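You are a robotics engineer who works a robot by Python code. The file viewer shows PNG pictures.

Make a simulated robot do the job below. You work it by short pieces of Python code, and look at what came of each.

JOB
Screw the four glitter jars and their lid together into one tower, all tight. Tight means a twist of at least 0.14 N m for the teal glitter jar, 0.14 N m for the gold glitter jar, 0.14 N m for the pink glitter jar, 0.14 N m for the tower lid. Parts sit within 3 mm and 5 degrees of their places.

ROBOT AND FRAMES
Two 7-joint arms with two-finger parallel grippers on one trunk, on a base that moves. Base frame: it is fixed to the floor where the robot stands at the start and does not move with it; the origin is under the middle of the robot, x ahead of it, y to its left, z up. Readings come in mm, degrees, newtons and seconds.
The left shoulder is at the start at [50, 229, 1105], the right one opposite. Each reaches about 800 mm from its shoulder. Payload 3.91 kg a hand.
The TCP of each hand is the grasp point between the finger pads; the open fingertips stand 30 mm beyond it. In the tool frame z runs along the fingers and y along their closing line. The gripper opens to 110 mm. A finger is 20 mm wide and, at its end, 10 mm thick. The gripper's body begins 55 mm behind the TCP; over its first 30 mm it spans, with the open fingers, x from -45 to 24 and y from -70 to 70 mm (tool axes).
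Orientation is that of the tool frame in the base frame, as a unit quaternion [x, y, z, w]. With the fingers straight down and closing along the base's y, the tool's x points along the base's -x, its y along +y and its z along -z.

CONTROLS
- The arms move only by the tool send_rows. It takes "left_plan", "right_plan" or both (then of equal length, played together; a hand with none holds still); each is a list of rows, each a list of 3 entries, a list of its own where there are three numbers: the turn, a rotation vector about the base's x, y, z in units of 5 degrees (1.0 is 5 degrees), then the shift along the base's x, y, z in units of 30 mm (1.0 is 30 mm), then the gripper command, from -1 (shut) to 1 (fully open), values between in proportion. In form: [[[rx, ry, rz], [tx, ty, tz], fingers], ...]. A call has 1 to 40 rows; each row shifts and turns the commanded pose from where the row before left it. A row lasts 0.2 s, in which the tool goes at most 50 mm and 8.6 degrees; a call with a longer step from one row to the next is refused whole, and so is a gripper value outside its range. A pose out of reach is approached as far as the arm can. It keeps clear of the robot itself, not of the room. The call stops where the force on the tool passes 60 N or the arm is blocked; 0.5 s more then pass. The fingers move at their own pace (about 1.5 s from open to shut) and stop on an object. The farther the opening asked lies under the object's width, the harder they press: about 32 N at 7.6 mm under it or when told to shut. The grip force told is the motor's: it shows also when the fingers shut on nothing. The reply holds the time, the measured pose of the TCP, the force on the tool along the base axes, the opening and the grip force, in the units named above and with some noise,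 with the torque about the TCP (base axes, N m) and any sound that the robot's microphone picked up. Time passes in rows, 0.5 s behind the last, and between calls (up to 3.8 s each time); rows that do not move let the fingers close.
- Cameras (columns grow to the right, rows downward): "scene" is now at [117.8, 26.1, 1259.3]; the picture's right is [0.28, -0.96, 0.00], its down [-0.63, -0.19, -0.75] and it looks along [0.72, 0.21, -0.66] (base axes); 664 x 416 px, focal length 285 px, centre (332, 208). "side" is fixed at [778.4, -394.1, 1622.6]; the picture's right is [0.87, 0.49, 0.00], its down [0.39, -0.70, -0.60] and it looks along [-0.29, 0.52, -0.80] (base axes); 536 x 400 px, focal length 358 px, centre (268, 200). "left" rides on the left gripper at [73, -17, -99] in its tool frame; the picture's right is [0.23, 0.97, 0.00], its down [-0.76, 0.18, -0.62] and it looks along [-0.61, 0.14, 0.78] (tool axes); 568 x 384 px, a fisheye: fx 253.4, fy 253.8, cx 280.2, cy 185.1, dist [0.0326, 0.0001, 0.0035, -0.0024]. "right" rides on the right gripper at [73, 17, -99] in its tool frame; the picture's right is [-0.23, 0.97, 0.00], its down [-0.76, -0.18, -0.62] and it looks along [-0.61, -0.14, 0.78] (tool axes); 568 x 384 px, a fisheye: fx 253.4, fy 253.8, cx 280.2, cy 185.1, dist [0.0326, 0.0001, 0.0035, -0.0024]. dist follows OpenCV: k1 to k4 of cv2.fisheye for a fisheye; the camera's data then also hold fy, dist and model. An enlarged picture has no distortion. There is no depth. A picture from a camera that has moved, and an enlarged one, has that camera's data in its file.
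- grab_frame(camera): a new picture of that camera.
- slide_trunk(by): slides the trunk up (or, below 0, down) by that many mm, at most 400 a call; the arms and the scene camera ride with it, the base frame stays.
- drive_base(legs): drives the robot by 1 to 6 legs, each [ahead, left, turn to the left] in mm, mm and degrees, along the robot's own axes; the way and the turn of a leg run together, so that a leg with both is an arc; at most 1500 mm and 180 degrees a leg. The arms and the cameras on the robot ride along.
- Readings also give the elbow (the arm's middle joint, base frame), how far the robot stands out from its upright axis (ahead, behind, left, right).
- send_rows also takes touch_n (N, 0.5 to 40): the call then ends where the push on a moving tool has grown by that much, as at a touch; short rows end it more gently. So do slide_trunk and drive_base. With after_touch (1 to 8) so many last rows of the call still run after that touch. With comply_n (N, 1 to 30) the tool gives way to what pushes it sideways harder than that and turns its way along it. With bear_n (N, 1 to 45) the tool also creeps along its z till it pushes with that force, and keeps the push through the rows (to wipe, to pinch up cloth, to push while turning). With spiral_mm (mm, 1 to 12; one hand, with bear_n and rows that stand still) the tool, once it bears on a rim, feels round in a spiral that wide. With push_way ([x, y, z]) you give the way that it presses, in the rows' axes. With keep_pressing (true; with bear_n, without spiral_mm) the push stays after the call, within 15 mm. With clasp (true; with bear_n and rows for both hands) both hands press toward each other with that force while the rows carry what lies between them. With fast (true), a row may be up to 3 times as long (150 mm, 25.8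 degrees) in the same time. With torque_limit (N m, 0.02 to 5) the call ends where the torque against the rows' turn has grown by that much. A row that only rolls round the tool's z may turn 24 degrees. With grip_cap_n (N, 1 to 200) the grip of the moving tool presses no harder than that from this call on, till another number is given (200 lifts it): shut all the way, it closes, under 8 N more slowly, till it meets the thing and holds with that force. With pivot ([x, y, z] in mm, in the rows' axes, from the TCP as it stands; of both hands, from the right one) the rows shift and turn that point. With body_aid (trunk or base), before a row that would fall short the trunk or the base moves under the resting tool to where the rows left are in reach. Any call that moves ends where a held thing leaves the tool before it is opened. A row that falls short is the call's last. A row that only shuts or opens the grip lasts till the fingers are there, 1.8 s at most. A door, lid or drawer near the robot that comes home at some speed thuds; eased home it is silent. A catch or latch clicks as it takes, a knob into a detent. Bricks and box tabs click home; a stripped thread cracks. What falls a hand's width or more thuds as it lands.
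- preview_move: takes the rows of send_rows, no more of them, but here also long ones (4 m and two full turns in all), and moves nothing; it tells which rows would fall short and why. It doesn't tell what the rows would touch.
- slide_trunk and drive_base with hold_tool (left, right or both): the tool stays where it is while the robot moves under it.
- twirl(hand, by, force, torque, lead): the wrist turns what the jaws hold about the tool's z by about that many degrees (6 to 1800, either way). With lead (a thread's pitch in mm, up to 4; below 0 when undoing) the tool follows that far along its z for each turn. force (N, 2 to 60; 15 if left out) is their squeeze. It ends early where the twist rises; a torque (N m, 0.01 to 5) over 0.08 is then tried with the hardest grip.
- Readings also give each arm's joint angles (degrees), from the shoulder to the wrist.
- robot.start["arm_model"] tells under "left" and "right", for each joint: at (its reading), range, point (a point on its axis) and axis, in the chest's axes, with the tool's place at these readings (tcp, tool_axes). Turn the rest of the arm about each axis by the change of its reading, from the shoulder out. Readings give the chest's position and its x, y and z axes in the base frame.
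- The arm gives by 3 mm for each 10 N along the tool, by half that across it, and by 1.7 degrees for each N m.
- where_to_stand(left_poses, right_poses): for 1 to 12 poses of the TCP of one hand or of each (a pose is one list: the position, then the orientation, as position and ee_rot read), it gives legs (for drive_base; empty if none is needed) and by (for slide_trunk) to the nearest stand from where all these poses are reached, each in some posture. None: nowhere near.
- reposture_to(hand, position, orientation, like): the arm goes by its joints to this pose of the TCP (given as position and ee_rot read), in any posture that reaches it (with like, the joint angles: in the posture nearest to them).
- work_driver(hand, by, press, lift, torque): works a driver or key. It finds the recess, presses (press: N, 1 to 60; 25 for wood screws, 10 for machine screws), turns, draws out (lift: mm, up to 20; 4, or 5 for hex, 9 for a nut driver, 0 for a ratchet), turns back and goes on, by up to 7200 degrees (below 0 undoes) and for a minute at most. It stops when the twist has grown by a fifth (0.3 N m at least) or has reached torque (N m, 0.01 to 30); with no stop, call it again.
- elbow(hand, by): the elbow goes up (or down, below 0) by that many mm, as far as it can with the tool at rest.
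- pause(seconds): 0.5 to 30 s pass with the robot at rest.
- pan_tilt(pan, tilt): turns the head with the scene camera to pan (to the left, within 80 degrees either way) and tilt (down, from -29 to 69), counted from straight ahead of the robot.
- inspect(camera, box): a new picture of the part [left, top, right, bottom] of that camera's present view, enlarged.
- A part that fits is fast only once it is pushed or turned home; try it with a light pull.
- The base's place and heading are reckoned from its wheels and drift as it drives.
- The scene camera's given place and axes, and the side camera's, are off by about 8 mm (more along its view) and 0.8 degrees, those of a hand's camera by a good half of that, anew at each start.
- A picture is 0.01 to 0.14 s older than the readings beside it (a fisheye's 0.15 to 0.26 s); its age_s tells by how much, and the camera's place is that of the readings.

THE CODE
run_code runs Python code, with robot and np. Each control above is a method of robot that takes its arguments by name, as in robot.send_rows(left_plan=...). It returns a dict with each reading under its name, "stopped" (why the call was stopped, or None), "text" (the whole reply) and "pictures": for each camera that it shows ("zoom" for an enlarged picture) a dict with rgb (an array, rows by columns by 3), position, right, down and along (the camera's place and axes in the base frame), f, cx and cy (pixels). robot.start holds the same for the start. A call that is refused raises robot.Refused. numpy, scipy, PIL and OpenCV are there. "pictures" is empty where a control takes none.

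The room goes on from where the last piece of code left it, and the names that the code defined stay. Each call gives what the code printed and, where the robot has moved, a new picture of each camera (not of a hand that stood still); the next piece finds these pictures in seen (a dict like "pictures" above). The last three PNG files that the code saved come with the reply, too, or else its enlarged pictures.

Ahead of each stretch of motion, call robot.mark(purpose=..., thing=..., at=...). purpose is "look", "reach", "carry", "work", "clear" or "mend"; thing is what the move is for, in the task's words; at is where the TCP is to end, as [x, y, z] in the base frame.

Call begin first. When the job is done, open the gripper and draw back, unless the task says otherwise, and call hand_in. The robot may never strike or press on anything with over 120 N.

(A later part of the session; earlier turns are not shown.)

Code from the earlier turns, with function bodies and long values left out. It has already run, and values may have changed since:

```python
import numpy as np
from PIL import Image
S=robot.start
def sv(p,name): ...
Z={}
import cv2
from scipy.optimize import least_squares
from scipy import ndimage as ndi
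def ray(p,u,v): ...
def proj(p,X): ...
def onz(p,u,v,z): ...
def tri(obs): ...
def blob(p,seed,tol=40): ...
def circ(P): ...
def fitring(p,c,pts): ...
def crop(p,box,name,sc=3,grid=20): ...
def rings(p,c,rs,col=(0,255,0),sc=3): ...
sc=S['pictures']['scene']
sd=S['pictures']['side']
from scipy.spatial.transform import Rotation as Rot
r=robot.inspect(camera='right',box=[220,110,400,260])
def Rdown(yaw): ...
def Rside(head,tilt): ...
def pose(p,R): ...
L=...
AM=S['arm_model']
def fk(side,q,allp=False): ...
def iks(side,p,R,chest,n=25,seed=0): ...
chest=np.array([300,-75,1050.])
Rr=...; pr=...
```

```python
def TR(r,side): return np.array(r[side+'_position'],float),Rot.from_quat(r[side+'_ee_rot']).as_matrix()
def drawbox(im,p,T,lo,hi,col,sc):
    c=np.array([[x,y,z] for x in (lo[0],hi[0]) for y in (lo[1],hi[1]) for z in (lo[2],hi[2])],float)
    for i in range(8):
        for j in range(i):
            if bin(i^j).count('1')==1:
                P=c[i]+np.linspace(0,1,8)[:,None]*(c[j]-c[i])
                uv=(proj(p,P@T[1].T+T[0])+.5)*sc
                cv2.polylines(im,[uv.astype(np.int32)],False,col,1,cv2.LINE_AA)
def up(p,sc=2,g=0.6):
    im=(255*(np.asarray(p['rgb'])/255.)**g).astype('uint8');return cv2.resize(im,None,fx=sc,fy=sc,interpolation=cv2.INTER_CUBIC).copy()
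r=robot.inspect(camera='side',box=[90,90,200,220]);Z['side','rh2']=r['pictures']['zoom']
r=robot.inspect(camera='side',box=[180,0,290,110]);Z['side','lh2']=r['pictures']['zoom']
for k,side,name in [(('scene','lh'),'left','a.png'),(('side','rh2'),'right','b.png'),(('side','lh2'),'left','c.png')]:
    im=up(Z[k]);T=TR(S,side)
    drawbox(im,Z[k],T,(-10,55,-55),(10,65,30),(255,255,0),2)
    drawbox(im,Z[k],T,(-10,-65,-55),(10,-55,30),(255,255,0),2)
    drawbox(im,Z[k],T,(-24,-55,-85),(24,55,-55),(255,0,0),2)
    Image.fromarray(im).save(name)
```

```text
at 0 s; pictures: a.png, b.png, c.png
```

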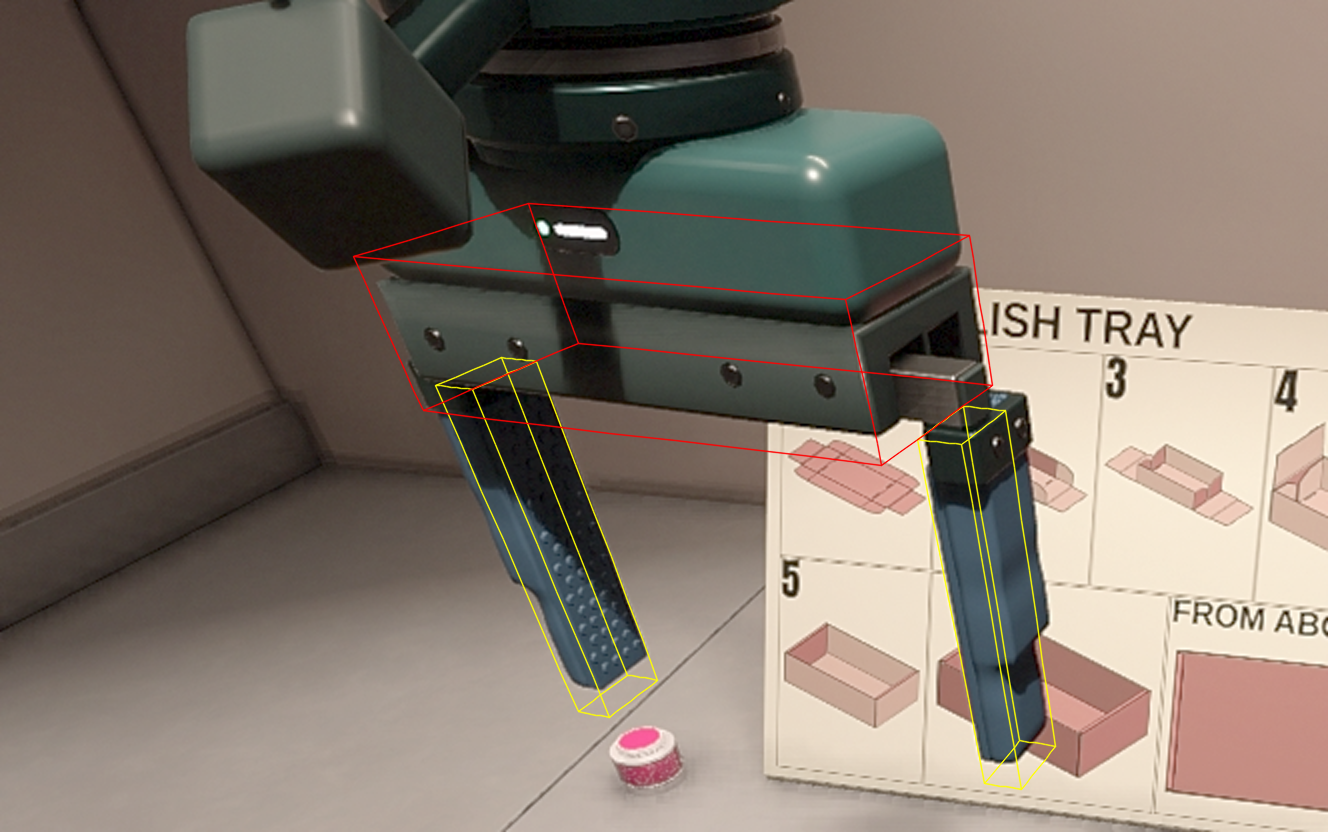

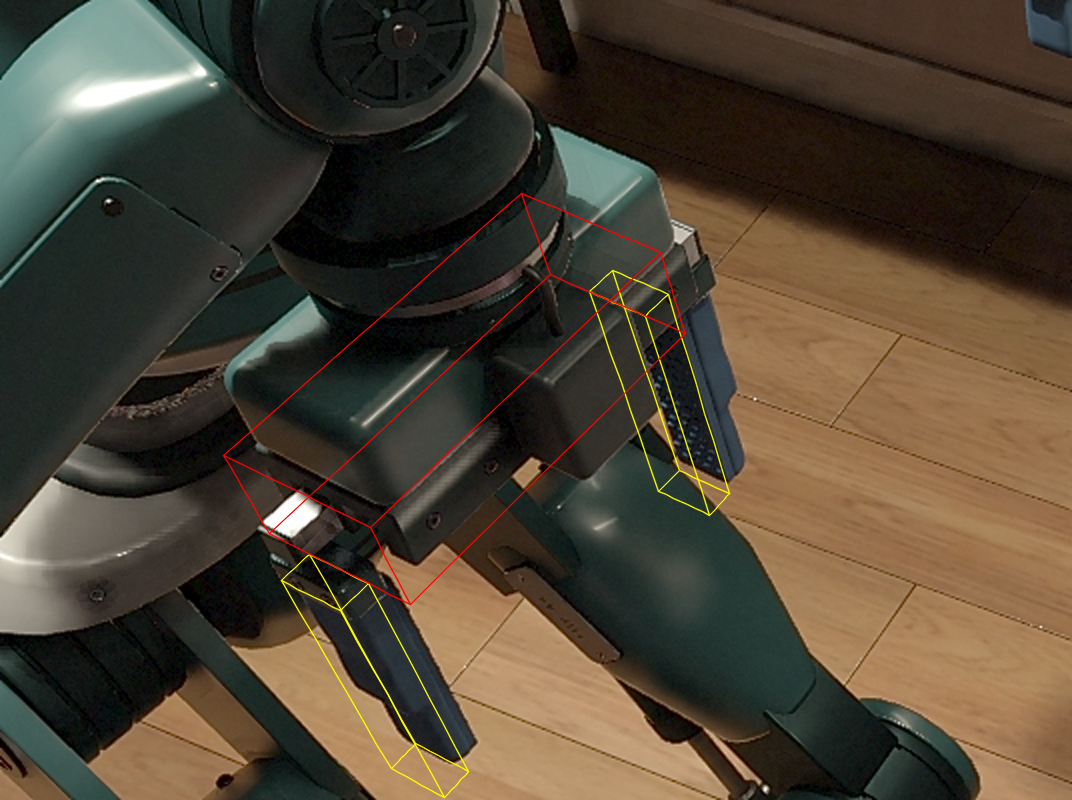

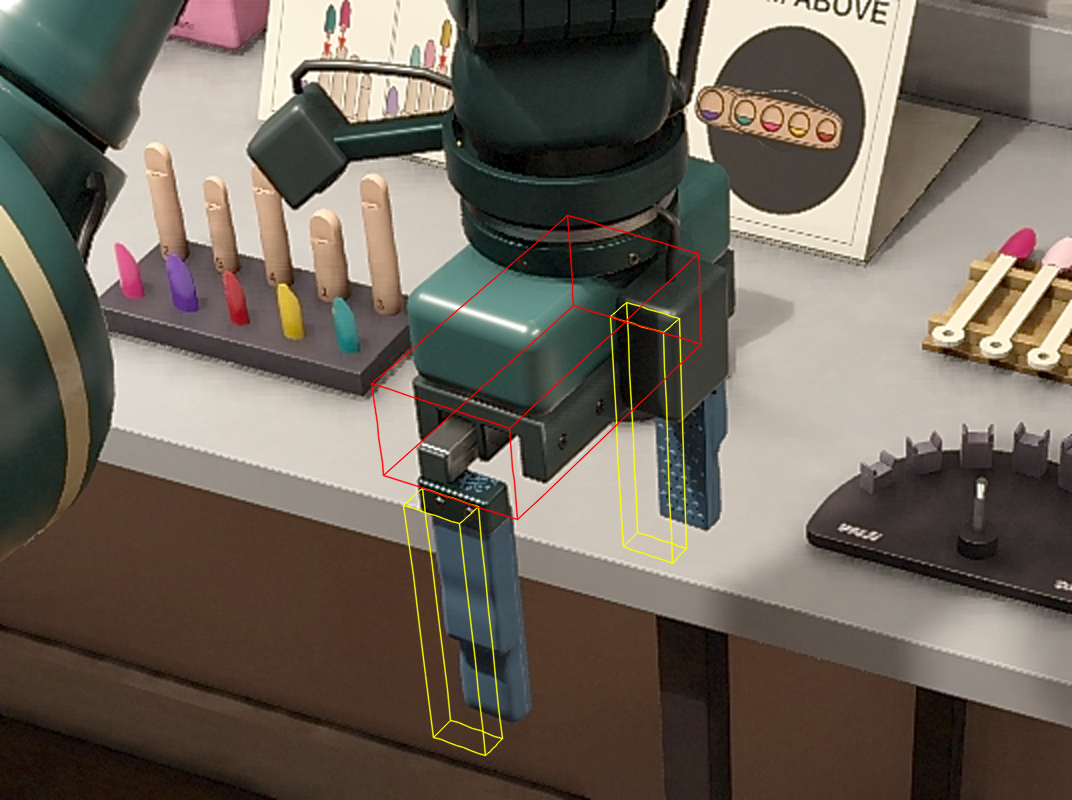

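```python
def ik(side,p,R,chest,q0,w=0.02):
    rg=np.array(AM[side]['range']);q0=np.array(q0,float)
    def f(q):
        a,b=fk(side,q);return np.r_[a+chest-p,200*Rot.from_matrix(b@R.T).as_rotvec(),w*(q-q0)]
    s=least_squares(f,np.clip(q0,rg[:,0]+.1,rg[:,1]-.1),bounds=(rg[:,0],rg[:,1]));return s.x,np.linalg.norm(s.fun[:6])
for ch in [np.array([290,-75,1105.]),np.array([290,-75,1030.])]:
    print(ch)
    q=np.array(AM['left']['at']);p0=np.array(AM['left']['tcp'])+ch
    for n,p in [('teal',(670,46,827)),('tower',(792,-161,853)),('gold',(607,292,825)),('tower',(792,-161,878)),('pink',(652,618,825)),('tower',(792,-161,903)),('lid',(647,-134,818)),('tower',(792,-161,930))]:
        p=np.array(p,float)
        for t in np.linspace(0,1,8)[1:]:
            q,e=ik('left',p0+t*(p-p0),Rdown(180),ch,q)
        p0=p
        print(n,q.round(),round(e,1),(fk('left',q,True)[2][3]+ch).round())
```

```text
[ 290.  -75. 1105.]
teal [-66. 147.  46. 120.  94. -50.  78.] 25.1 [ 590.  311. 1201.]
tower [-66. 147.  57. 112. 100. -38.  73.] 187.2 [ 590.  309. 1205.]
gold [-48.  96.  27. 126.  80. -71.  41.] 0.0 [ 381.  462. 1118.]
tower [-66. 147.  60. 112. 101. -41.  72.] 179.2 [ 590.  308. 1206.]
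pink [-66. 105.  31.  52. 119. -67. -33.] 0.0 [ 427.  452. 1125.]
tower [-66. 147.  63. 111. 102. -44.  72.] 172.3 [ 590.  308. 1206.]
lid [-66. 147.  54. 127.  91. -39.  89.] 150.5 [ 590.  309. 1204.]
tower [-66. 147.  66. 110. 104. -47.  72.] 166.2 [ 590.  307. 1207.]
[ 290.  -75. 1030.]
teal [-64. 147.  58. 118. 102. -65.  77.] 0.0 [ 587.  309. 1138.]
tower [-66. 147.  66. 110. 104. -47.  72.] 166.6 [ 590.  307. 1132.]
gold [-55.  90.  52. 129.  88. -87.  39.] 0.0 [ 361.  464. 1029.]
tower [-66. 147.  69. 109. 105. -50.  71.] 162.0 [ 590.  307. 1133.]
pink [-63.  98.  53.  55.  99. -83. -28.] 0.0 [ 399.  459. 1046.]
tower [-66. 147.  72. 108. 106. -53.  71.] 158.5 [ 589.  307. 1134.]
lid [-66. 147.  65. 126.  98. -49.  88.] 124.4 [ 590.  308. 1132.]
tower [-66. 147.  76. 107. 107. -56.  71.] 155.9 [ 589.  307. 1135.]
at 0 s; pictures: none, as the robot has not moved
```

```python
ch=np.array([290,-75,1060.])
for q in sorted(iks('left',np.array([792,-161,870.]),Rdown(180),ch,30),key=lambda q:q[0]): print(q.round(),(fk('left',q,True)[2][3]+ch).round())
print()
for q in sorted(iks('left',np.array([660,46,950.]),Rdown(180),ch,30),key=lambda q:q[0]): print(q.round(),(fk('left',q,True)[2][3]+ch).round())
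```

```text
[  66.  -16.  -46.   59.   39. -114.   53.] [614.  56. 951.]
[  67.  -14.  -49.   59.   43. -113.   55.] [618.  62. 958.]
[  69.  -13.  -52.   59.   47. -111.   56.] [622.  67. 963.]
[  72.  -11.  -58.   59.   55. -108.   59.] [629.  78. 977.]
[  76.   -9.  -66.   59.   64. -104.   62.] [637.  89. 994.]
[  83.   -7.  -77.   59. -103.   98. -116.] [ 644.   98. 1025.]
[ 83.  -7. -78.  59.  77. -97.  64.] [ 644.   98. 1027.]
[ 84.  -7. -79.  59.  79. -96.  64.] [ 644.   99. 1030.]
[ 90.  -6. -90.  59.  90. -90.  65.] [ 646.  102. 1059.]
[  92.   -6.  -93.   59.  -87.   88. -115.] [ 646.  102. 1069.]
[ 120.  -22. -147.   59.  158.  -62.   46.] [ 595.   29. 1185.]
[ 120.  -22. -147.   59.  -21.   62. -135.] [ 595.   28. 1185.]

[ -66.  141.   79.  118.  -72.   85. -103.] [ 573.  333. 1160.]
[-49. 147.  59. 118. 118. -71.  71.] [ 548.  311. 1229.]
[ -49.  147.   59.  118.  -62.   71. -109.] [ 548.  310. 1229.]
[ 79.  35. -61. 118. -88. 114. -98.] [ 602.  315. 1018.]
[ 79.  35. -62. 118. -87. 113. -98.] [ 602.  316. 1020.]
[  82.   36.  -65.  118.   94. -111.   82.] [ 601.  321. 1033.]
[  85.   37.  -68.  118.   95. -108.   82.] [ 599.  324. 1044.]
[  87.   37.  -70.  118.   96. -107.   82.] [ 598.  327. 1051.]
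[  89.   38.  -73.  118.   97. -104.   81.] [ 596.  329. 1063.]
[ 97.  39. -82. 118. 101. -98.  80.] [ 590.  335. 1093.]
[ 103.   40.  -88.  118.  -77.   94. -101.] [ 585.  336. 1115.]
[ 117.   38. -105.  118.  -70.   82. -104.] [ 569.  331. 1173.]
[ 118.   38. -105.  118.  -70.   82. -104.] [ 569.  330. 1174.]
[ 120.   38. -108.  118.  -69.   81. -105.] [ 566.  328. 1182.]
[ 135.   31. -126.  118.  121.  -67.   68.] [ 541.  301. 1246.]
[ 149.   19. -142.  118.  138.  -54.   56.] [ 508.  246. 1305.]
at 0 s; pictures: none, as the robot has not moved
```

```python
for k,cam,box in [('L1','left',[120,105,220,205]),('L2','left',[345,145,445,245])]:
    r=robot.inspect(camera=cam,box=box);Z[k]=r['pictures']['zoom'];T=TR(S,cam)
    im=up(Z[k],2,0.5)
    drawbox(im,Z[k],T,(-10,55,-55),(10,65,30),(255,255,0),2)
    drawbox(im,Z[k],T,(-10,-65,-55),(10,-55,30),(255,255,0),2)
    Image.fromarray(im).save(k+'.png')
    p=Z[k];print((p['position']-T[0])@T[1],p['f'],p['rgb'].shape)
```

```text
[ 73.58089131 -18.9003476  -97.50938054] 1125.5 (568, 568, 3)
[ 73.58089131 -18.9003476  -97.50938054] 1133.3 (568, 568, 3)
at 0 s; pictures: L1.png, L2.png
```

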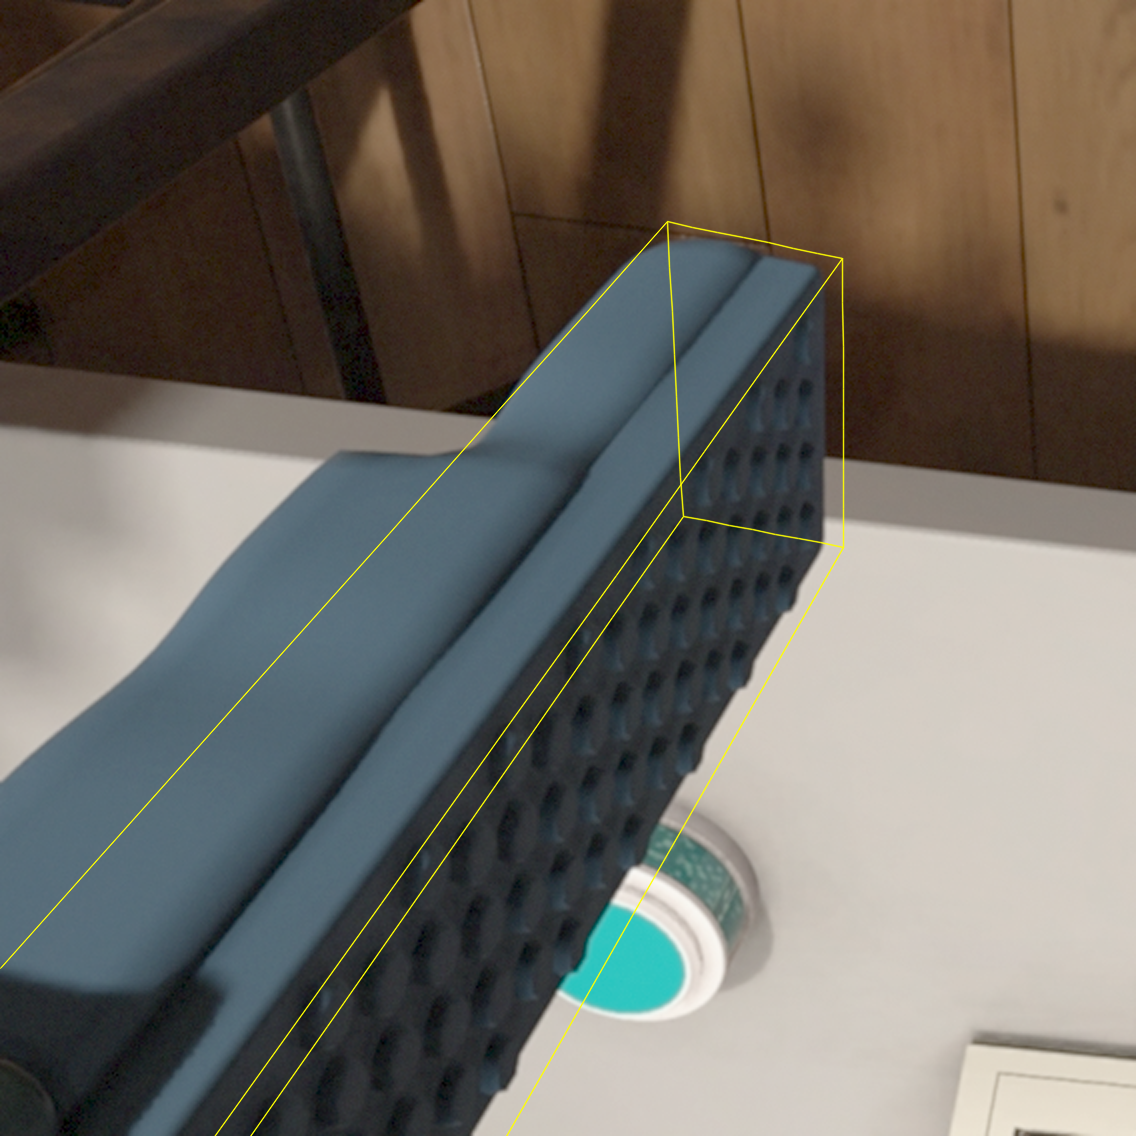

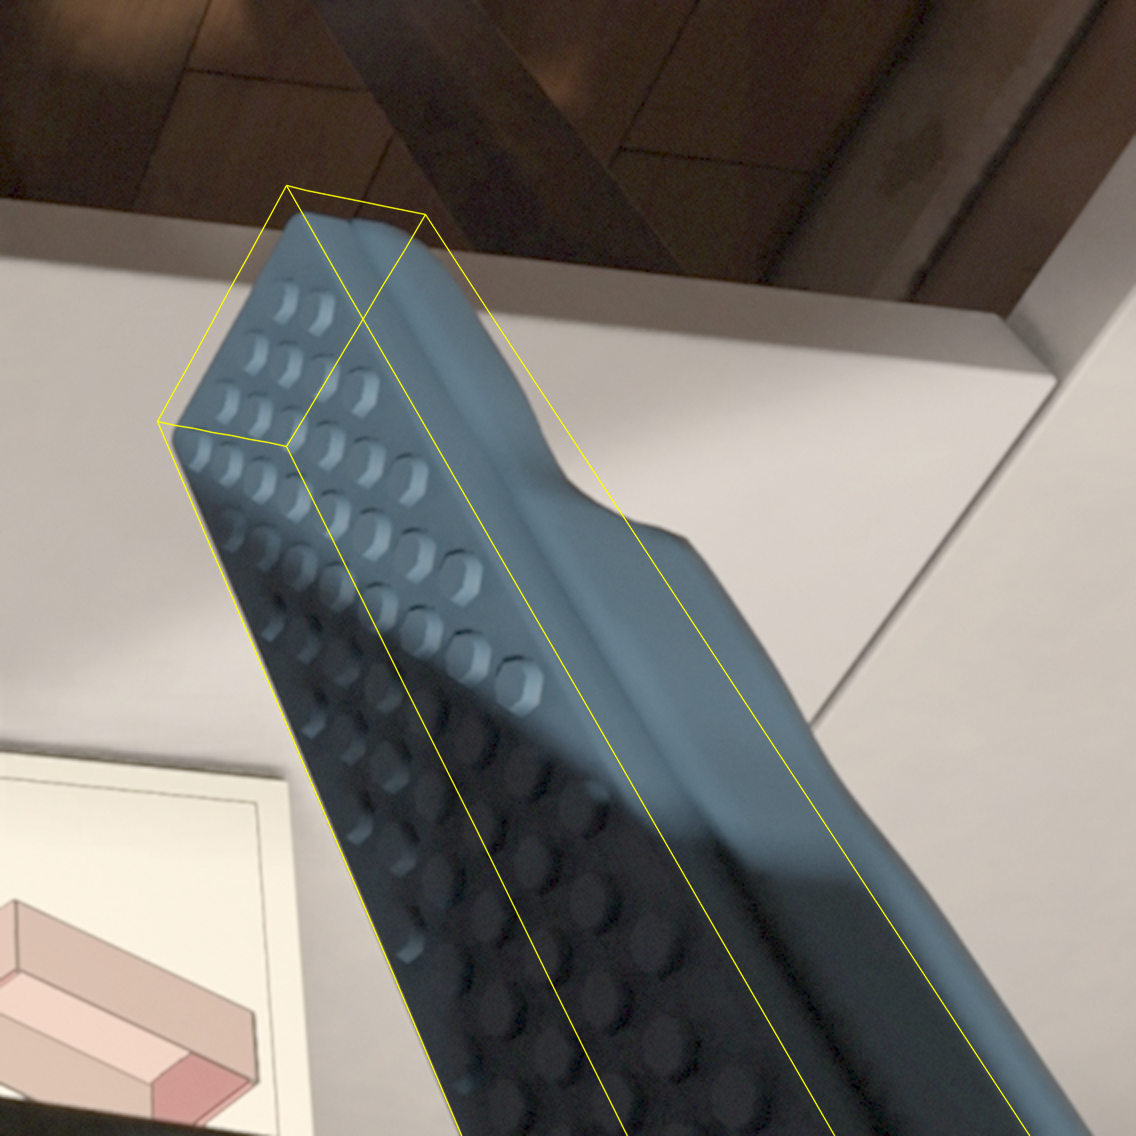

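```python
for k,cam,box in [('R1','right',[120,140,220,240]),('R2','right',[350,100,450,200])]:
    r=robot.inspect(camera=cam,box=box);Z[k]=r['pictures']['zoom'];T=TR(S,cam)
    im=up(Z[k],2,0.5)
    drawbox(im,Z[k],T,(-10,55,-55),(10,65,30),(255,255,0),2)
    drawbox(im,Z[k],T,(-10,-65,-55),(10,-55,30),(255,255,0),2)
    Image.fromarray(im).save(k+'.png')
    p=Z[k];print((p['position']-T[0])@T[1],p['f'],p['rgb'].shape)
```

```text
[ 73.96467271  16.94598336 -99.01868934] 1157.1 (568, 568, 3)
[ 73.96467271  16.94598336 -99.01868934] 1076.3 (568, 568, 3)
at 0 s; pictures: R1.png, R2.png
```

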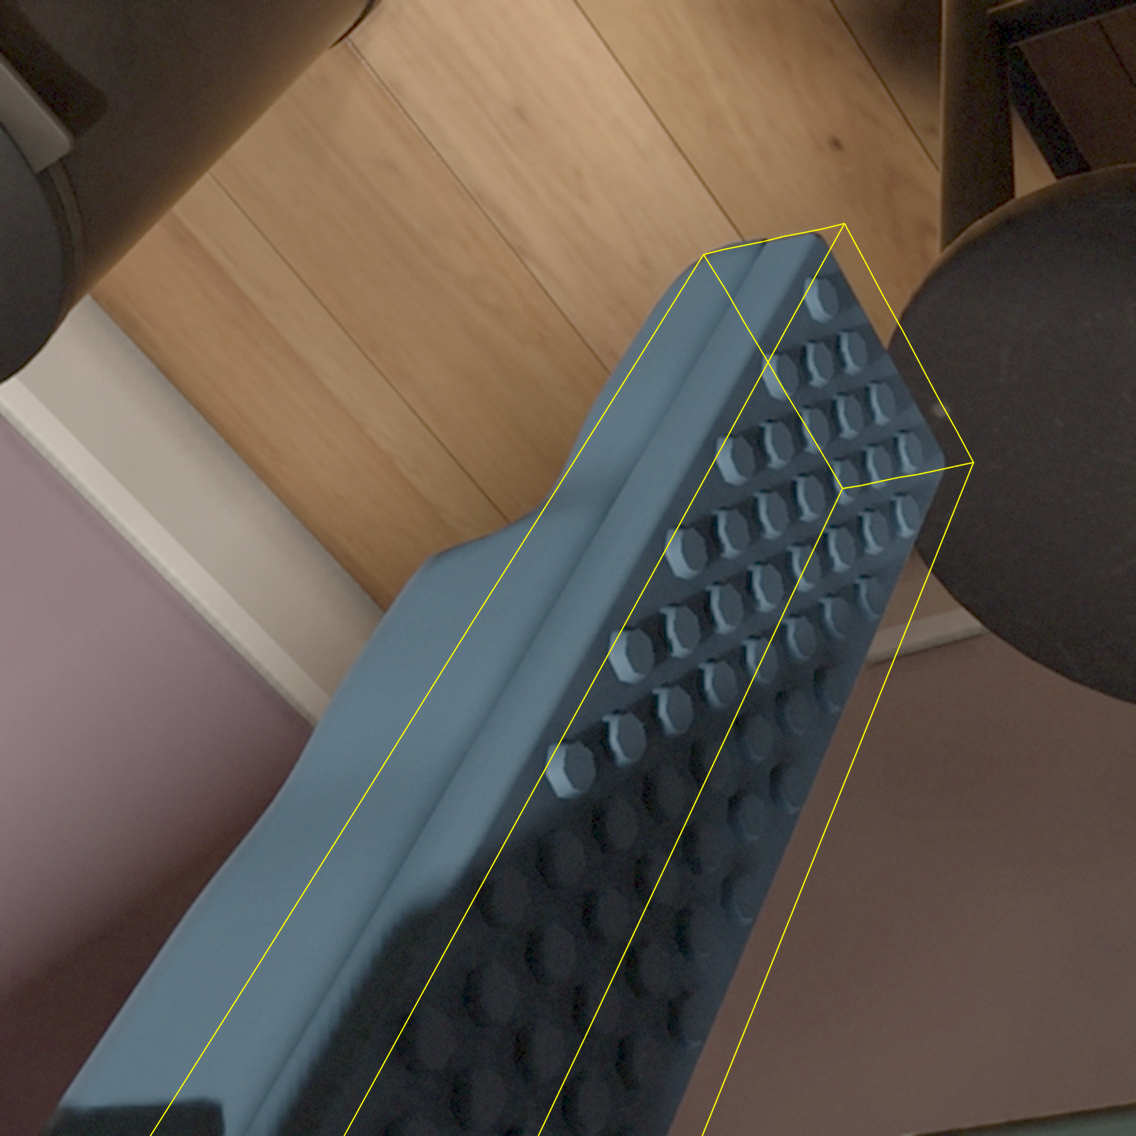

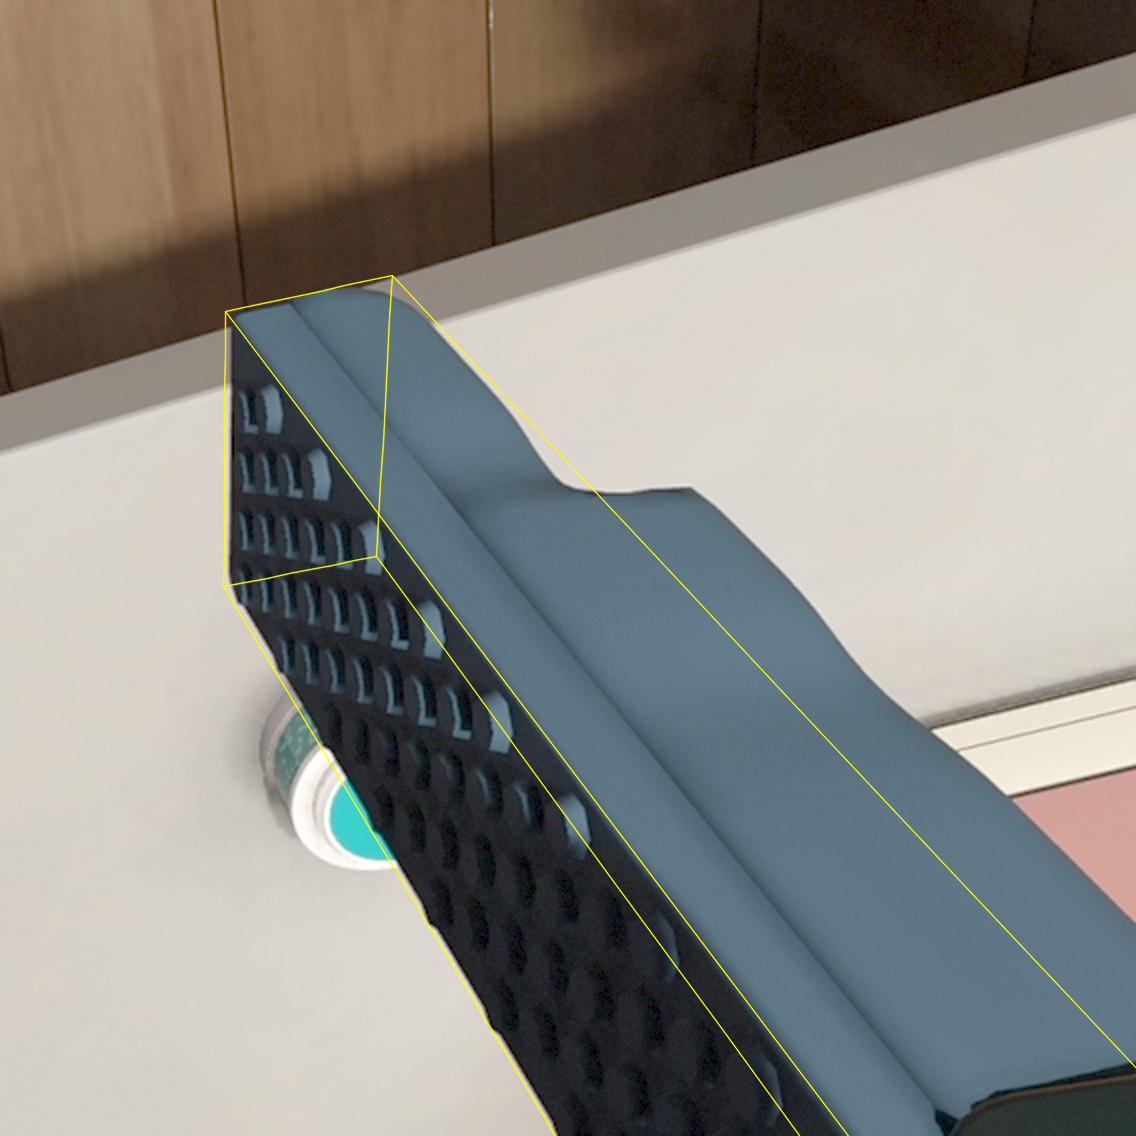

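```python
ch=np.array([290,-75,1105.])
q1,e=ik('left',np.array([660,46,930.]),Rdown(180),ch,[90,38,-75,118,97,-100,81]);print(q1.round(),e,(fk('left',q1,True)[2][3]+ch).round())
q0=np.array(AM['left']['at'])
for t in np.linspace(0,1,11):
    a,b,c=fk('left',q0+t*(q1-q0),True);print((a+ch).round(),b[:,2].round(2),(c[3]+ch).round())
q=q1.copy();p0=np.array([660,46,930.])
for n,p in [('teal',(670,46,827)),('tower',(792,-161,853)),('gold',(607,292,825)),('tower',(792,-161,878)),('pink',(652,618,825)),('tower',(792,-161,903)),('lid',(647,-134,818)),('tower',(792,-161,930))]:
    p=np.array(p,float)
    for t in np.linspace(0,1,8)[1:]:
        q,e=ik('left',p0+t*(p-p0),Rdown(180),ch,q)
    p0=p
    print(n,q.round(),round(e,1),(fk('left',q,True)[2][3]+ch).round())
```

```text
[ 84.  40. -81. 120.  89. -97.  80.] 0.001540668853334784 [ 591.  336. 1084.]
[ 641.  150. 1110.] [ 0.  0. -1.] [ 433.  368. 1310.]
[ 641.  217. 1109.] [ 0.05 -0.04 -1.  ] [ 389.  404. 1283.]
[ 634.  265. 1091.] [ 0.08 -0.11 -0.99] [ 358.  432. 1242.]
[ 628.  291. 1060.] [ 0.08 -0.2  -0.98] [ 343.  452. 1193.]
[ 629.  291. 1023.] [ 0.07 -0.28 -0.96] [ 347.  462. 1141.]
[637. 268. 989.] [ 0.03 -0.35 -0.93] [ 369.  463. 1095.]
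[648. 227. 963.] [-0.02 -0.39 -0.92] [ 405.  454. 1059.]
[657. 177. 946.] [-0.07 -0.37 -0.93] [ 452.  436. 1038.]
[662. 125. 937.] [-0.1  -0.3  -0.95] [ 503.  409. 1036.]
[661.  79. 933.] [-0.08 -0.17 -0.98] [ 551.  376. 1052.]
[660.  46. 930.] [-0.  0. -1.] [ 591.  336. 1084.]
teal [ 74.  39. -89. 116.  75. -87.  77.] 0.0 [ 584.  333. 1036.]
tower [ 80.  -7. -86.  57.  79. -89.  64.] 0.0 [ 641.   99. 1053.]
gold [ 71.  87. -90. 126.  78. -76.  40.] 0.0 [ 372.  463. 1094.]
tower [ 83.  -6. -86.  58.  81. -90.  64.] 0.0 [ 644.  101. 1069.]
pink [ 71.  80. -87.  52.  97. -76. -30.] 0.0 [ 408.  456. 1083.]
tower [ 86.  -6. -85.  59.  83. -92.  65.] 0.0 [ 645.  101. 1083.]
lid [ 75.   6. -93.  98.  75. -88.  92.] 0.0 [ 640.  166. 1025.]
tower [ 88.  -6. -83.  59.  85. -95.  65.] 0.0 [ 646.  101. 1096.]
at 0 s; pictures: none, as the robot has not moved
```

```python
def show(r,sides=('left','right')):
    print('t',r['time'],'stopped',r['stopped'])
    for s in sides:
        if s+'_position' not in r: continue
        p,R=TR(r,s)
        print(s,p,'yawx %.1f'%np.degrees(np.arctan2(R[1,0],R[0,0])),'z',R[:,2].round(3),'F',r[s+'_ft_force'],'M',r[s+'_moment'],'w',r[s+'_width'],'g',r[s+'_gripper_force'],'q',r[s+'_joint angles'])
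robot.mark(purpose='reach',thing='teal glitter jar',at=[640,150,1110])
r=robot.drive_base(legs=[[290,-75,0]])
print(r['text']);R1=r
```

```text
time: 2.3
left_position: [637.2, 153.5, 1110.2]
left_ee_rot: [-0.002, 1.0, 0.0, 0.0]
left_ft_force: [-1.3, 0.1, 0.4]
left_moment: [0.01, 0.01, 0.0]
left_width: 110.0
left_gripper_force: 0.2
left_joint angles: [-20.7, 133.9, 44.8, 115.8, 133.1, -85.3, 49.2]
left_elbow: [426.2, 371.1, 1308.9]
right_position: [677.5, -217.1, 1133.5]
right_ee_rot: [-0.001, 1.0, 0.001, -0.002]
right_ft_force: [-0.6, -0.8, -0.4]
right_moment: [0.0, 0.01, 0.01]
right_width: 110.0
right_gripper_force: 0.0
right_joint angles: [107.4, 36.2, -70.2, 102.4, -67.8, 115.2, -106.3]
right_elbow: [584.5, -471.7, 1188.9]
trunk travel left (down, up): [-325.0, 178.0]
robot x, y, heading: [284.7, -76.0, 0.4]
stands out: [436.0, 295.0, 515.0, 465.0]
chest position: [286.5, -74.4, 1105.2]
chest axes: [[1.0, 0.004, -0.0002], [-0.004, 1.0, 0.0], [0.0002, 0.0, 1.0]]
head pan, tilt: [16.4, 41.0]
at 2 s; pictures: scene, right, left, side
```

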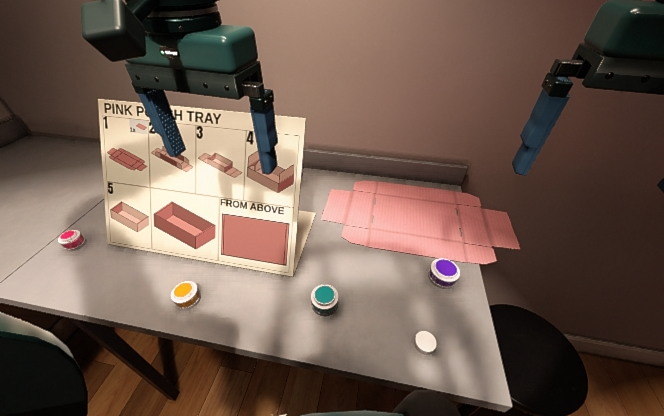

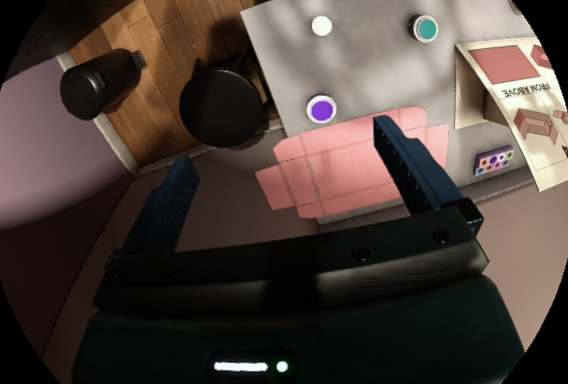

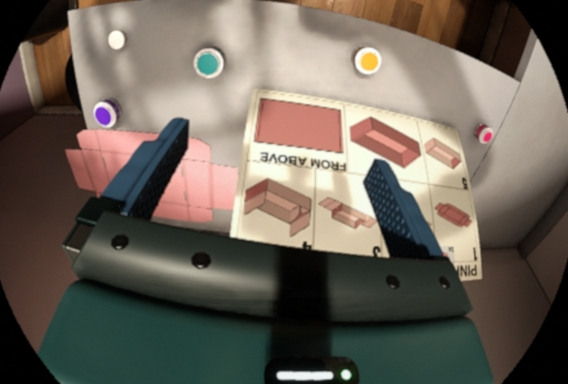

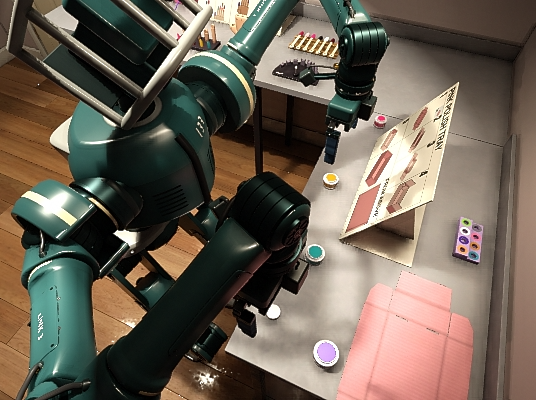

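```python
POS={'purple':np.array([792,-161,815.5]),'teal':np.array([670,46,816.]),'gold':np.array([607,292,816.]),'pink':np.array([652,618,816.]),'lid':np.array([647,-134,796.])}
DD={'purple':39.8,'teal':34.8,'gold':29.8,'pink':24.8,'lid':34.}
DB={'purple':55,'teal':50,'gold':45,'pink':40,'lid':35}
def zoomat(cam,X,size,base=None):
    p=base or robot.grab_frame(camera=cam)['pictures'][cam]
    uv=proj(p,X);H,W=p['rgb'].shape[:2]
    h=max(22,p['f']*size/2/np.linalg.norm(X-p['position'])*(1 if p.get('model') else 1.25))
    box=[max(0,uv[0]-h),max(0,uv[1]-h),min(W,uv[0]+h),min(H,uv[1]+h)]
    z=robot.inspect(camera=cam,box=[int(round(b)) for b in box])['pictures']['zoom']
    return p,z
def subpix(z,c,chroma=True):
    im=cv2.GaussianBlur(np.asarray(z['rgb']).astype(np.float32),(0,0),1.0)
    e=cv2.fitEllipse(c.astype(np.float32));ce=np.array(e[0]);out=[]
    t=np.linspace(0,2*np.pi,72,endpoint=False);a=np.radians(e[2]);Rm=np.array([[np.cos(a),-np.sin(a)],[np.sin(a),np.cos(a)]])
    E=ce+np.c_[e[1][0]/2*np.cos(t),e[1][1]/2*np.sin(t)]@Rm.T
    N=np.c_[np.cos(t)/e[1][0],np.sin(t)/e[1][1]]@Rm.T;N/=np.linalg.norm(N,axis=1)[:,None]
    s=np.linspace(-6,6,49)
    for P,n in zip(E,N):
        Q=P+s[:,None]*n
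        v=np.stack([ndi.map_coordinates(im[...,k],[Q[:,1],Q[:,0]],order=1,mode='nearest') for k in range(3)],-1)
        g=(v.max(1)-v.min(1)) if chroma else v.mean(1)
        d=-np.gradient(g);i=np.argmax(d)
        w=np.clip(d-0.5*d[i],0,None)*(np.abs(s-s[i])<3)
        if w.sum()>0: out.append(P+n*(w@s)/w.sum())
    return np.array(out)
OBS=[]
def observe(cam,n,X=None,base=None,tol=22,store=True,tag=None):
    X=POS[n] if X is None else np.array(X,float)
    p,z=zoomat(cam,X,DB[n]*1.5,base)
    uv=proj(z,X).round().astype(int)
    c=blob(z,tuple(uv),tol if n!='lid' else 12);c=subpix(z,c,n!='lid')
    P=onz(z,c[:,0],c[:,1],X[2]);cc,rr,sd_=circ(P)
    o=dict(cam=cam,n=n,z=z,c=c,R=np.c_[p['right'],p['down'],p['along']],tag=tag)
    if store: OBS.append(o)
    print(cam,n,'at z',X[2],cc.round(1),'d %.2f sd %.2f'%(2*rr,sd_),'cam',z['position'])
    return o
def sheet(os_,name='a.png',s=300):
    ims=[]
    for o in os_:
        im=np.asarray(o['z']['rgb']).astype('uint8').copy()
        for u,v in o['c']: cv2.circle(im,(int(round(u)),int(round(v))),2,(0,255,0),-1)
        ims.append(cv2.resize(im,(s,s)))
    while len(ims)%5: ims.append(np.zeros((s,s,3),'uint8'))
    Image.fromarray(np.vstack([np.hstack(ims[i:i+5]) for i in range(0,len(ims),5)])).save(name)
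for cam,ns in [('scene',['purple','teal','gold','pink','lid']),('left',['purple','teal','gold','pink','lid']),('right',['purple','teal','lid'])]:
    for n in ns: observe(cam,n,base=seen[cam])
sheet(OBS)
for n in POS:
    ob=[]
    for o in OBS:
        if o['n']==n:
            P=onz(o['z'],o['c'][:,0],o['c'][:,1],POS[n][2]);cc=circ(P)[0];uv=proj(o['z'],np.r_[cc,POS[n][2]]);ob.append((o['z'],uv[0],uv[1]))
    X,res=tri(ob);print(n,X.round(1),np.round(res,1))
```

```text
scene purple at z 815.5 [ 789.3 -159.9] d 39.69 sd 0.09 cam [ 404.3  -47.3 1259.3]
scene teal at z 816.0 [667.3  45. ] d 34.72 sd 0.06 cam [ 404.3  -47.3 1259.3]
scene gold at z 816.0 [604.  289.5] d 30.15 sd 0.06 cam [ 404.3  -47.3 1259.3]
scene pink at z 816.0 [647.2 615.7] d 25.41 sd 0.08 cam [ 404.3  -47.3 1259.3]
scene lid at z 796.0 [ 645.1 -133.1] d 33.41 sd 0.08 cam [ 404.3  -47.3 1259.3]
left purple at z 815.5 [ 782.2 -157. ] d 39.08 sd 0.07 cam [ 562.6  135.6 1208. ]
left teal at z 816.0 [660.9  44.8] d 34.37 sd 0.03 cam [ 562.6  135.6 1208. ]
left gold at z 816.0 [596.6 286.4] d 29.76 sd 0.02 cam [ 562.6  135.6 1208. ]
left pink at z 816.0 [658.6 635.1] d 223.47 sd 24.72 cam [ 562.6  135.6 1208. ]
left lid at z 796.0 [ 640.1 -131.7] d 33.11 sd 0.12 cam [ 562.6  135.6 1208. ]
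right purple at z 815.5 [ 781.5 -165.2] d 39.46 sd 0.03 cam [ 603.5 -200.2 1233.6]
right teal at z 816.0 [659.3  38.1] d 34.57 sd 0.04 cam [ 603.5 -200.2 1233.6]
right lid at z 796.0 [ 638.5 -139.5] d 33.15 sd 0.13 cam [ 603.5 -200.2 1233.6]
purple [ 786.3 -161.9  811.8] [5.1 2.1 4.2]
teal [662.6  43.1 814.8] [5.  1.8 4.6]
gold [596.4 279.6 830.8] [1.5 1.5]
pink [669.7 683.1 774.4] [3.3 3.3]
lid [ 641.9 -135.5  792.9] [4.9 1.8 4.6]
at 2 s; pictures: a.png
```

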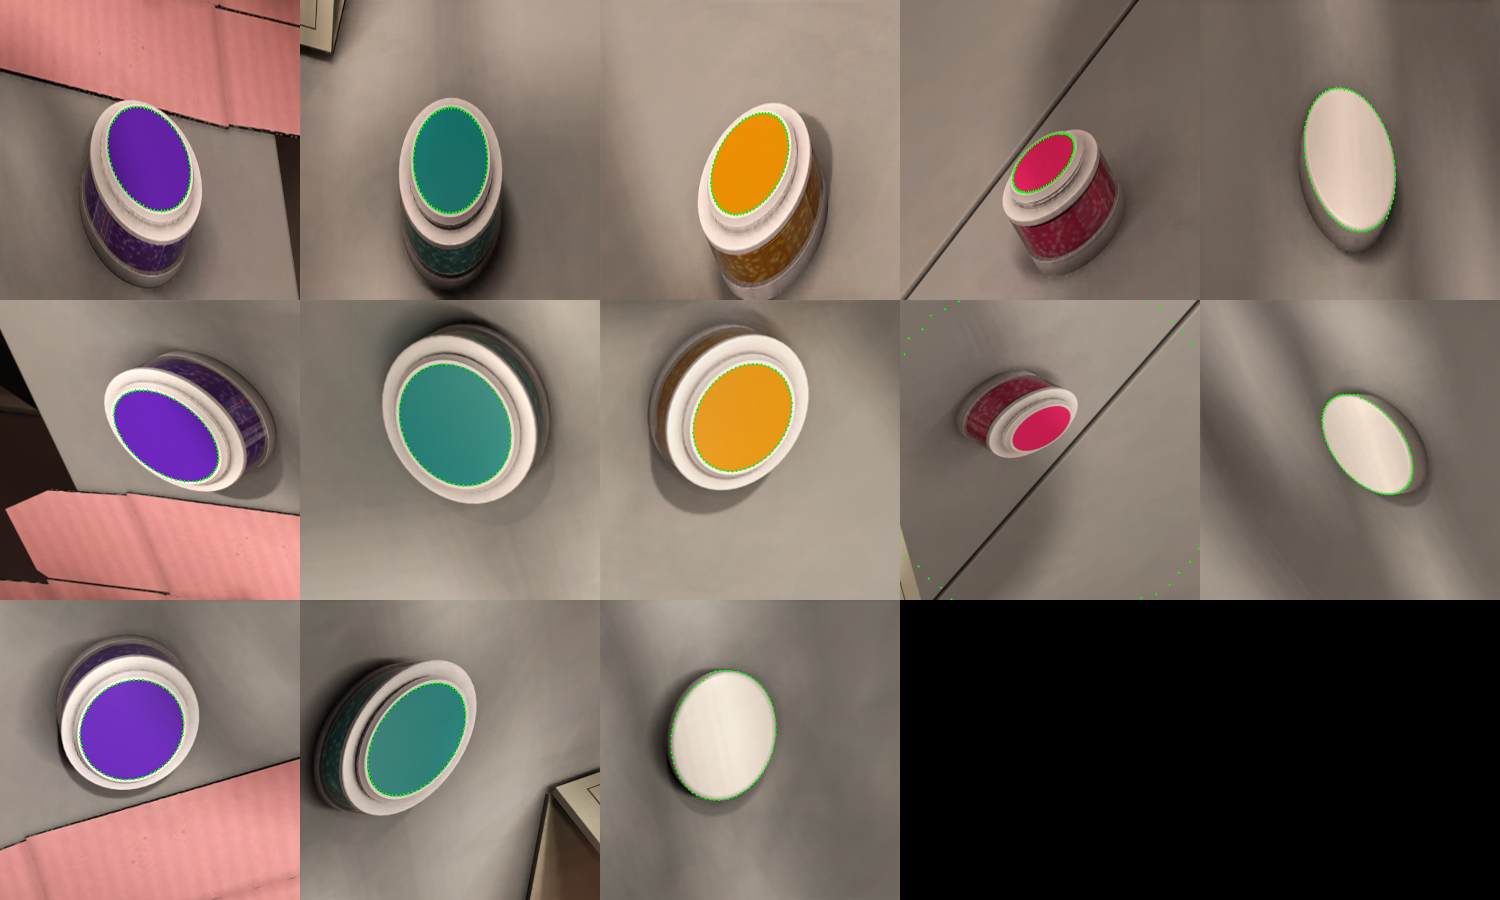

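```python
OBS=[o for o in OBS if not (o['cam']=='left' and o['n']=='pink')]
o=observe('left','pink',X=(641,607,815),base=seen['left'])
POS.update(purple=np.array([783,-161,814.]),teal=np.array([661,42,814.5]),gold=np.array([598,286,814.5]),pink=np.array([642,611,814.5]),lid=np.array([640,-135,794.]))
robot.mark(purpose='reach',thing='teal glitter jar',at=[661,42,905])
r=robot.reposture_to(hand='left',position=[661,42,905],orientation=list(Rot.from_matrix(Rdown(180)).as_quat()),like=[84,40,-81,120,89,-97,80])
print(r['text']);LAST=r
```

```text
left pink at z 815.0 [637.  608.3] d 24.89 sd 0.05 cam [ 562.6  135.6 1208. ]
time: 6.5
left_position: [662.2, 42.0, 905.7]
left_ee_rot: [-0.001, 1.0, 0.0, 0.0]
left_ft_force: [0.3, 0.3, -0.4]
left_moment: [0.05, -0.03, 0.03]
left_width: 110.0
left_gripper_force: 0.0
left_joint angles: [83.8, 38.4, -85.2, 118.7, 86.2, -93.2, 80.0]
left_elbow: [588.8, 333.9, 1079.8]
right_position: [677.9, -217.2, 1133.5]
right_ee_rot: [-0.001, 1.0, 0.001, -0.002]
right_ft_force: [-0.7, -0.5, 0.1]
right_moment: [0.04, -0.02, 0.03]
right_width: 110.0
right_gripper_force: 0.1
right_joint angles: [107.3, 36.3, -70.2, 102.5, -67.9, 115.1, -106.3]
right_elbow: [583.8, -470.8, 1191.0]
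trunk travel left (down, up): [-325.0, 178.0]
robot x, y, heading: [285.2, -76.1, 0.4]
stands out: [435.0, 295.0, 466.0, 465.0]
chest position: [286.5, -72.9, 1104.8]
chest axes: [[1.0, 0.004, 0.0], [-0.004, 1.0, 0.0], [0.0, 0.0, 1.0]]
head pan, tilt: [16.4, 41.0]
at 6 s; pictures: scene, left, side, 043_zoom.png
```

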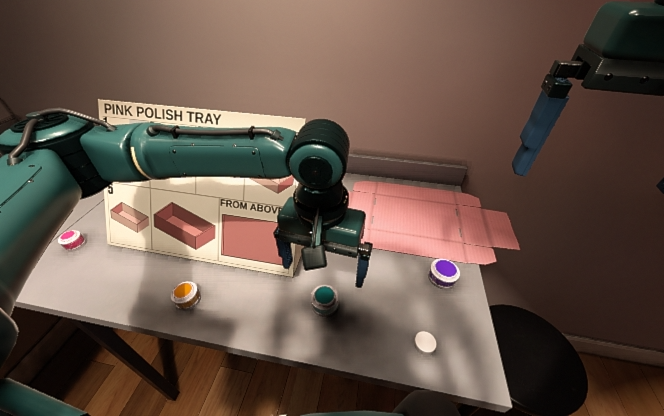

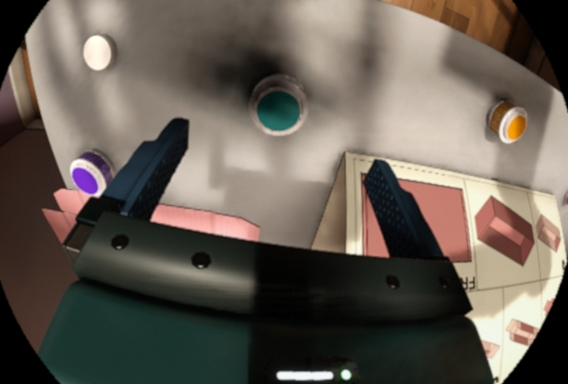

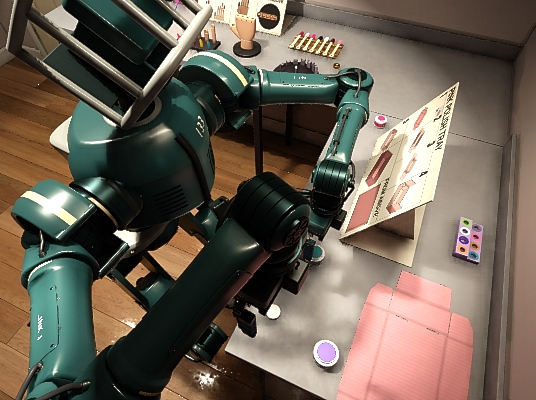

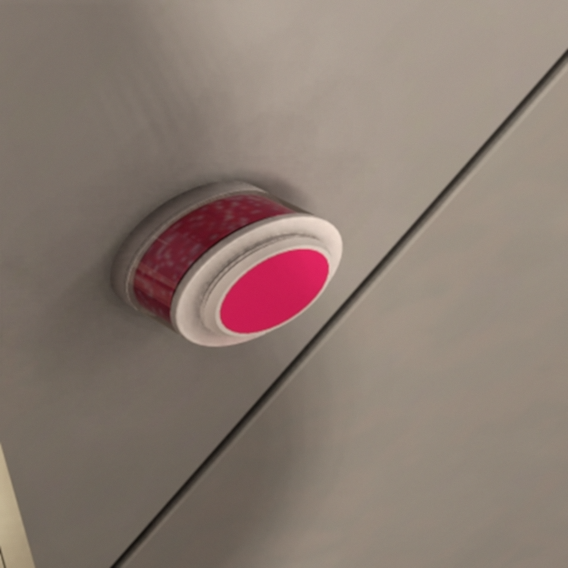

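```python
n0=len(OBS)
for n in ['teal','purple','gold','lid']: observe('left',n,base=seen['left'])
sheet(OBS[n0:])
# nominal camera frames in the tool
def camtool(side):
    s=1 if side=='left' else -1
    p=S['pictures'][side];T=TR(S,side);return np.array([73,-17*s,-99.]),np.c_[p['right'],p['down'],p['along']]
for side in ('left','right'):
    for rr in (S,R1,LAST):
        if side in rr['pictures']:
            p=rr['pictures'][side];T=TR(rr,side);print(side,((p['position']-T[0])@T[1]).round(1),(T[1].T@np.c_[p['right'],p['down'],p['along']]).T.round(4).tolist())
for i in range(4):
    rr=robot.grab_frame(camera='left');print(rr['pictures']['left']['position'],rr['pictures']['left']['along'],list(rr.keys()))
```

```text
left teal at z 814.5 [649.3  34.7] d 68.14 sd 4.31 cam [ 587.1   23.3 1002.1]
left purple at z 814.0 [ 779.6 -161.4] d 38.72 sd 0.21 cam [ 587.1   23.3 1002.1]
left gold at z 814.5 [599.2 284.3] d 30.25 sd 0.15 cam [ 587.1   23.3 1002.1]
left lid at z 794.0 [ 639.2 -134.2] d 32.59 sd 0.16 cam [ 587.1   23.3 1002.1]
left [ 73.6 -18.9 -97.5] [[0.2234, 0.9748, -0.0019], [-0.7626, 0.1735, -0.6232], [-0.6071, 0.1407, 0.782]]
right [ 74.   16.9 -99. ] [[-0.23, 0.9732, 0.001], [-0.7608, -0.1792, -0.6238], [-0.6069, -0.1443, 0.7816]]
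[ 587.1   23.3 1002.1] [ 0.607   0.1438 -0.7816] ['stopped', 'text', 'taken', 'pictures']
[ 587.1   23.3 1002.1] [ 0.607   0.1438 -0.7816] ['stopped', 'text', 'taken', 'pictures']
[ 587.1   23.3 1002.1] [ 0.607   0.1438 -0.7816] ['stopped', 'text', 'taken', 'pictures']
[ 587.1   23.3 1002.1] [ 0.607   0.1438 -0.7816] ['stopped', 'text', 'taken', 'pictures']
at 6 s; pictures: a.png
```

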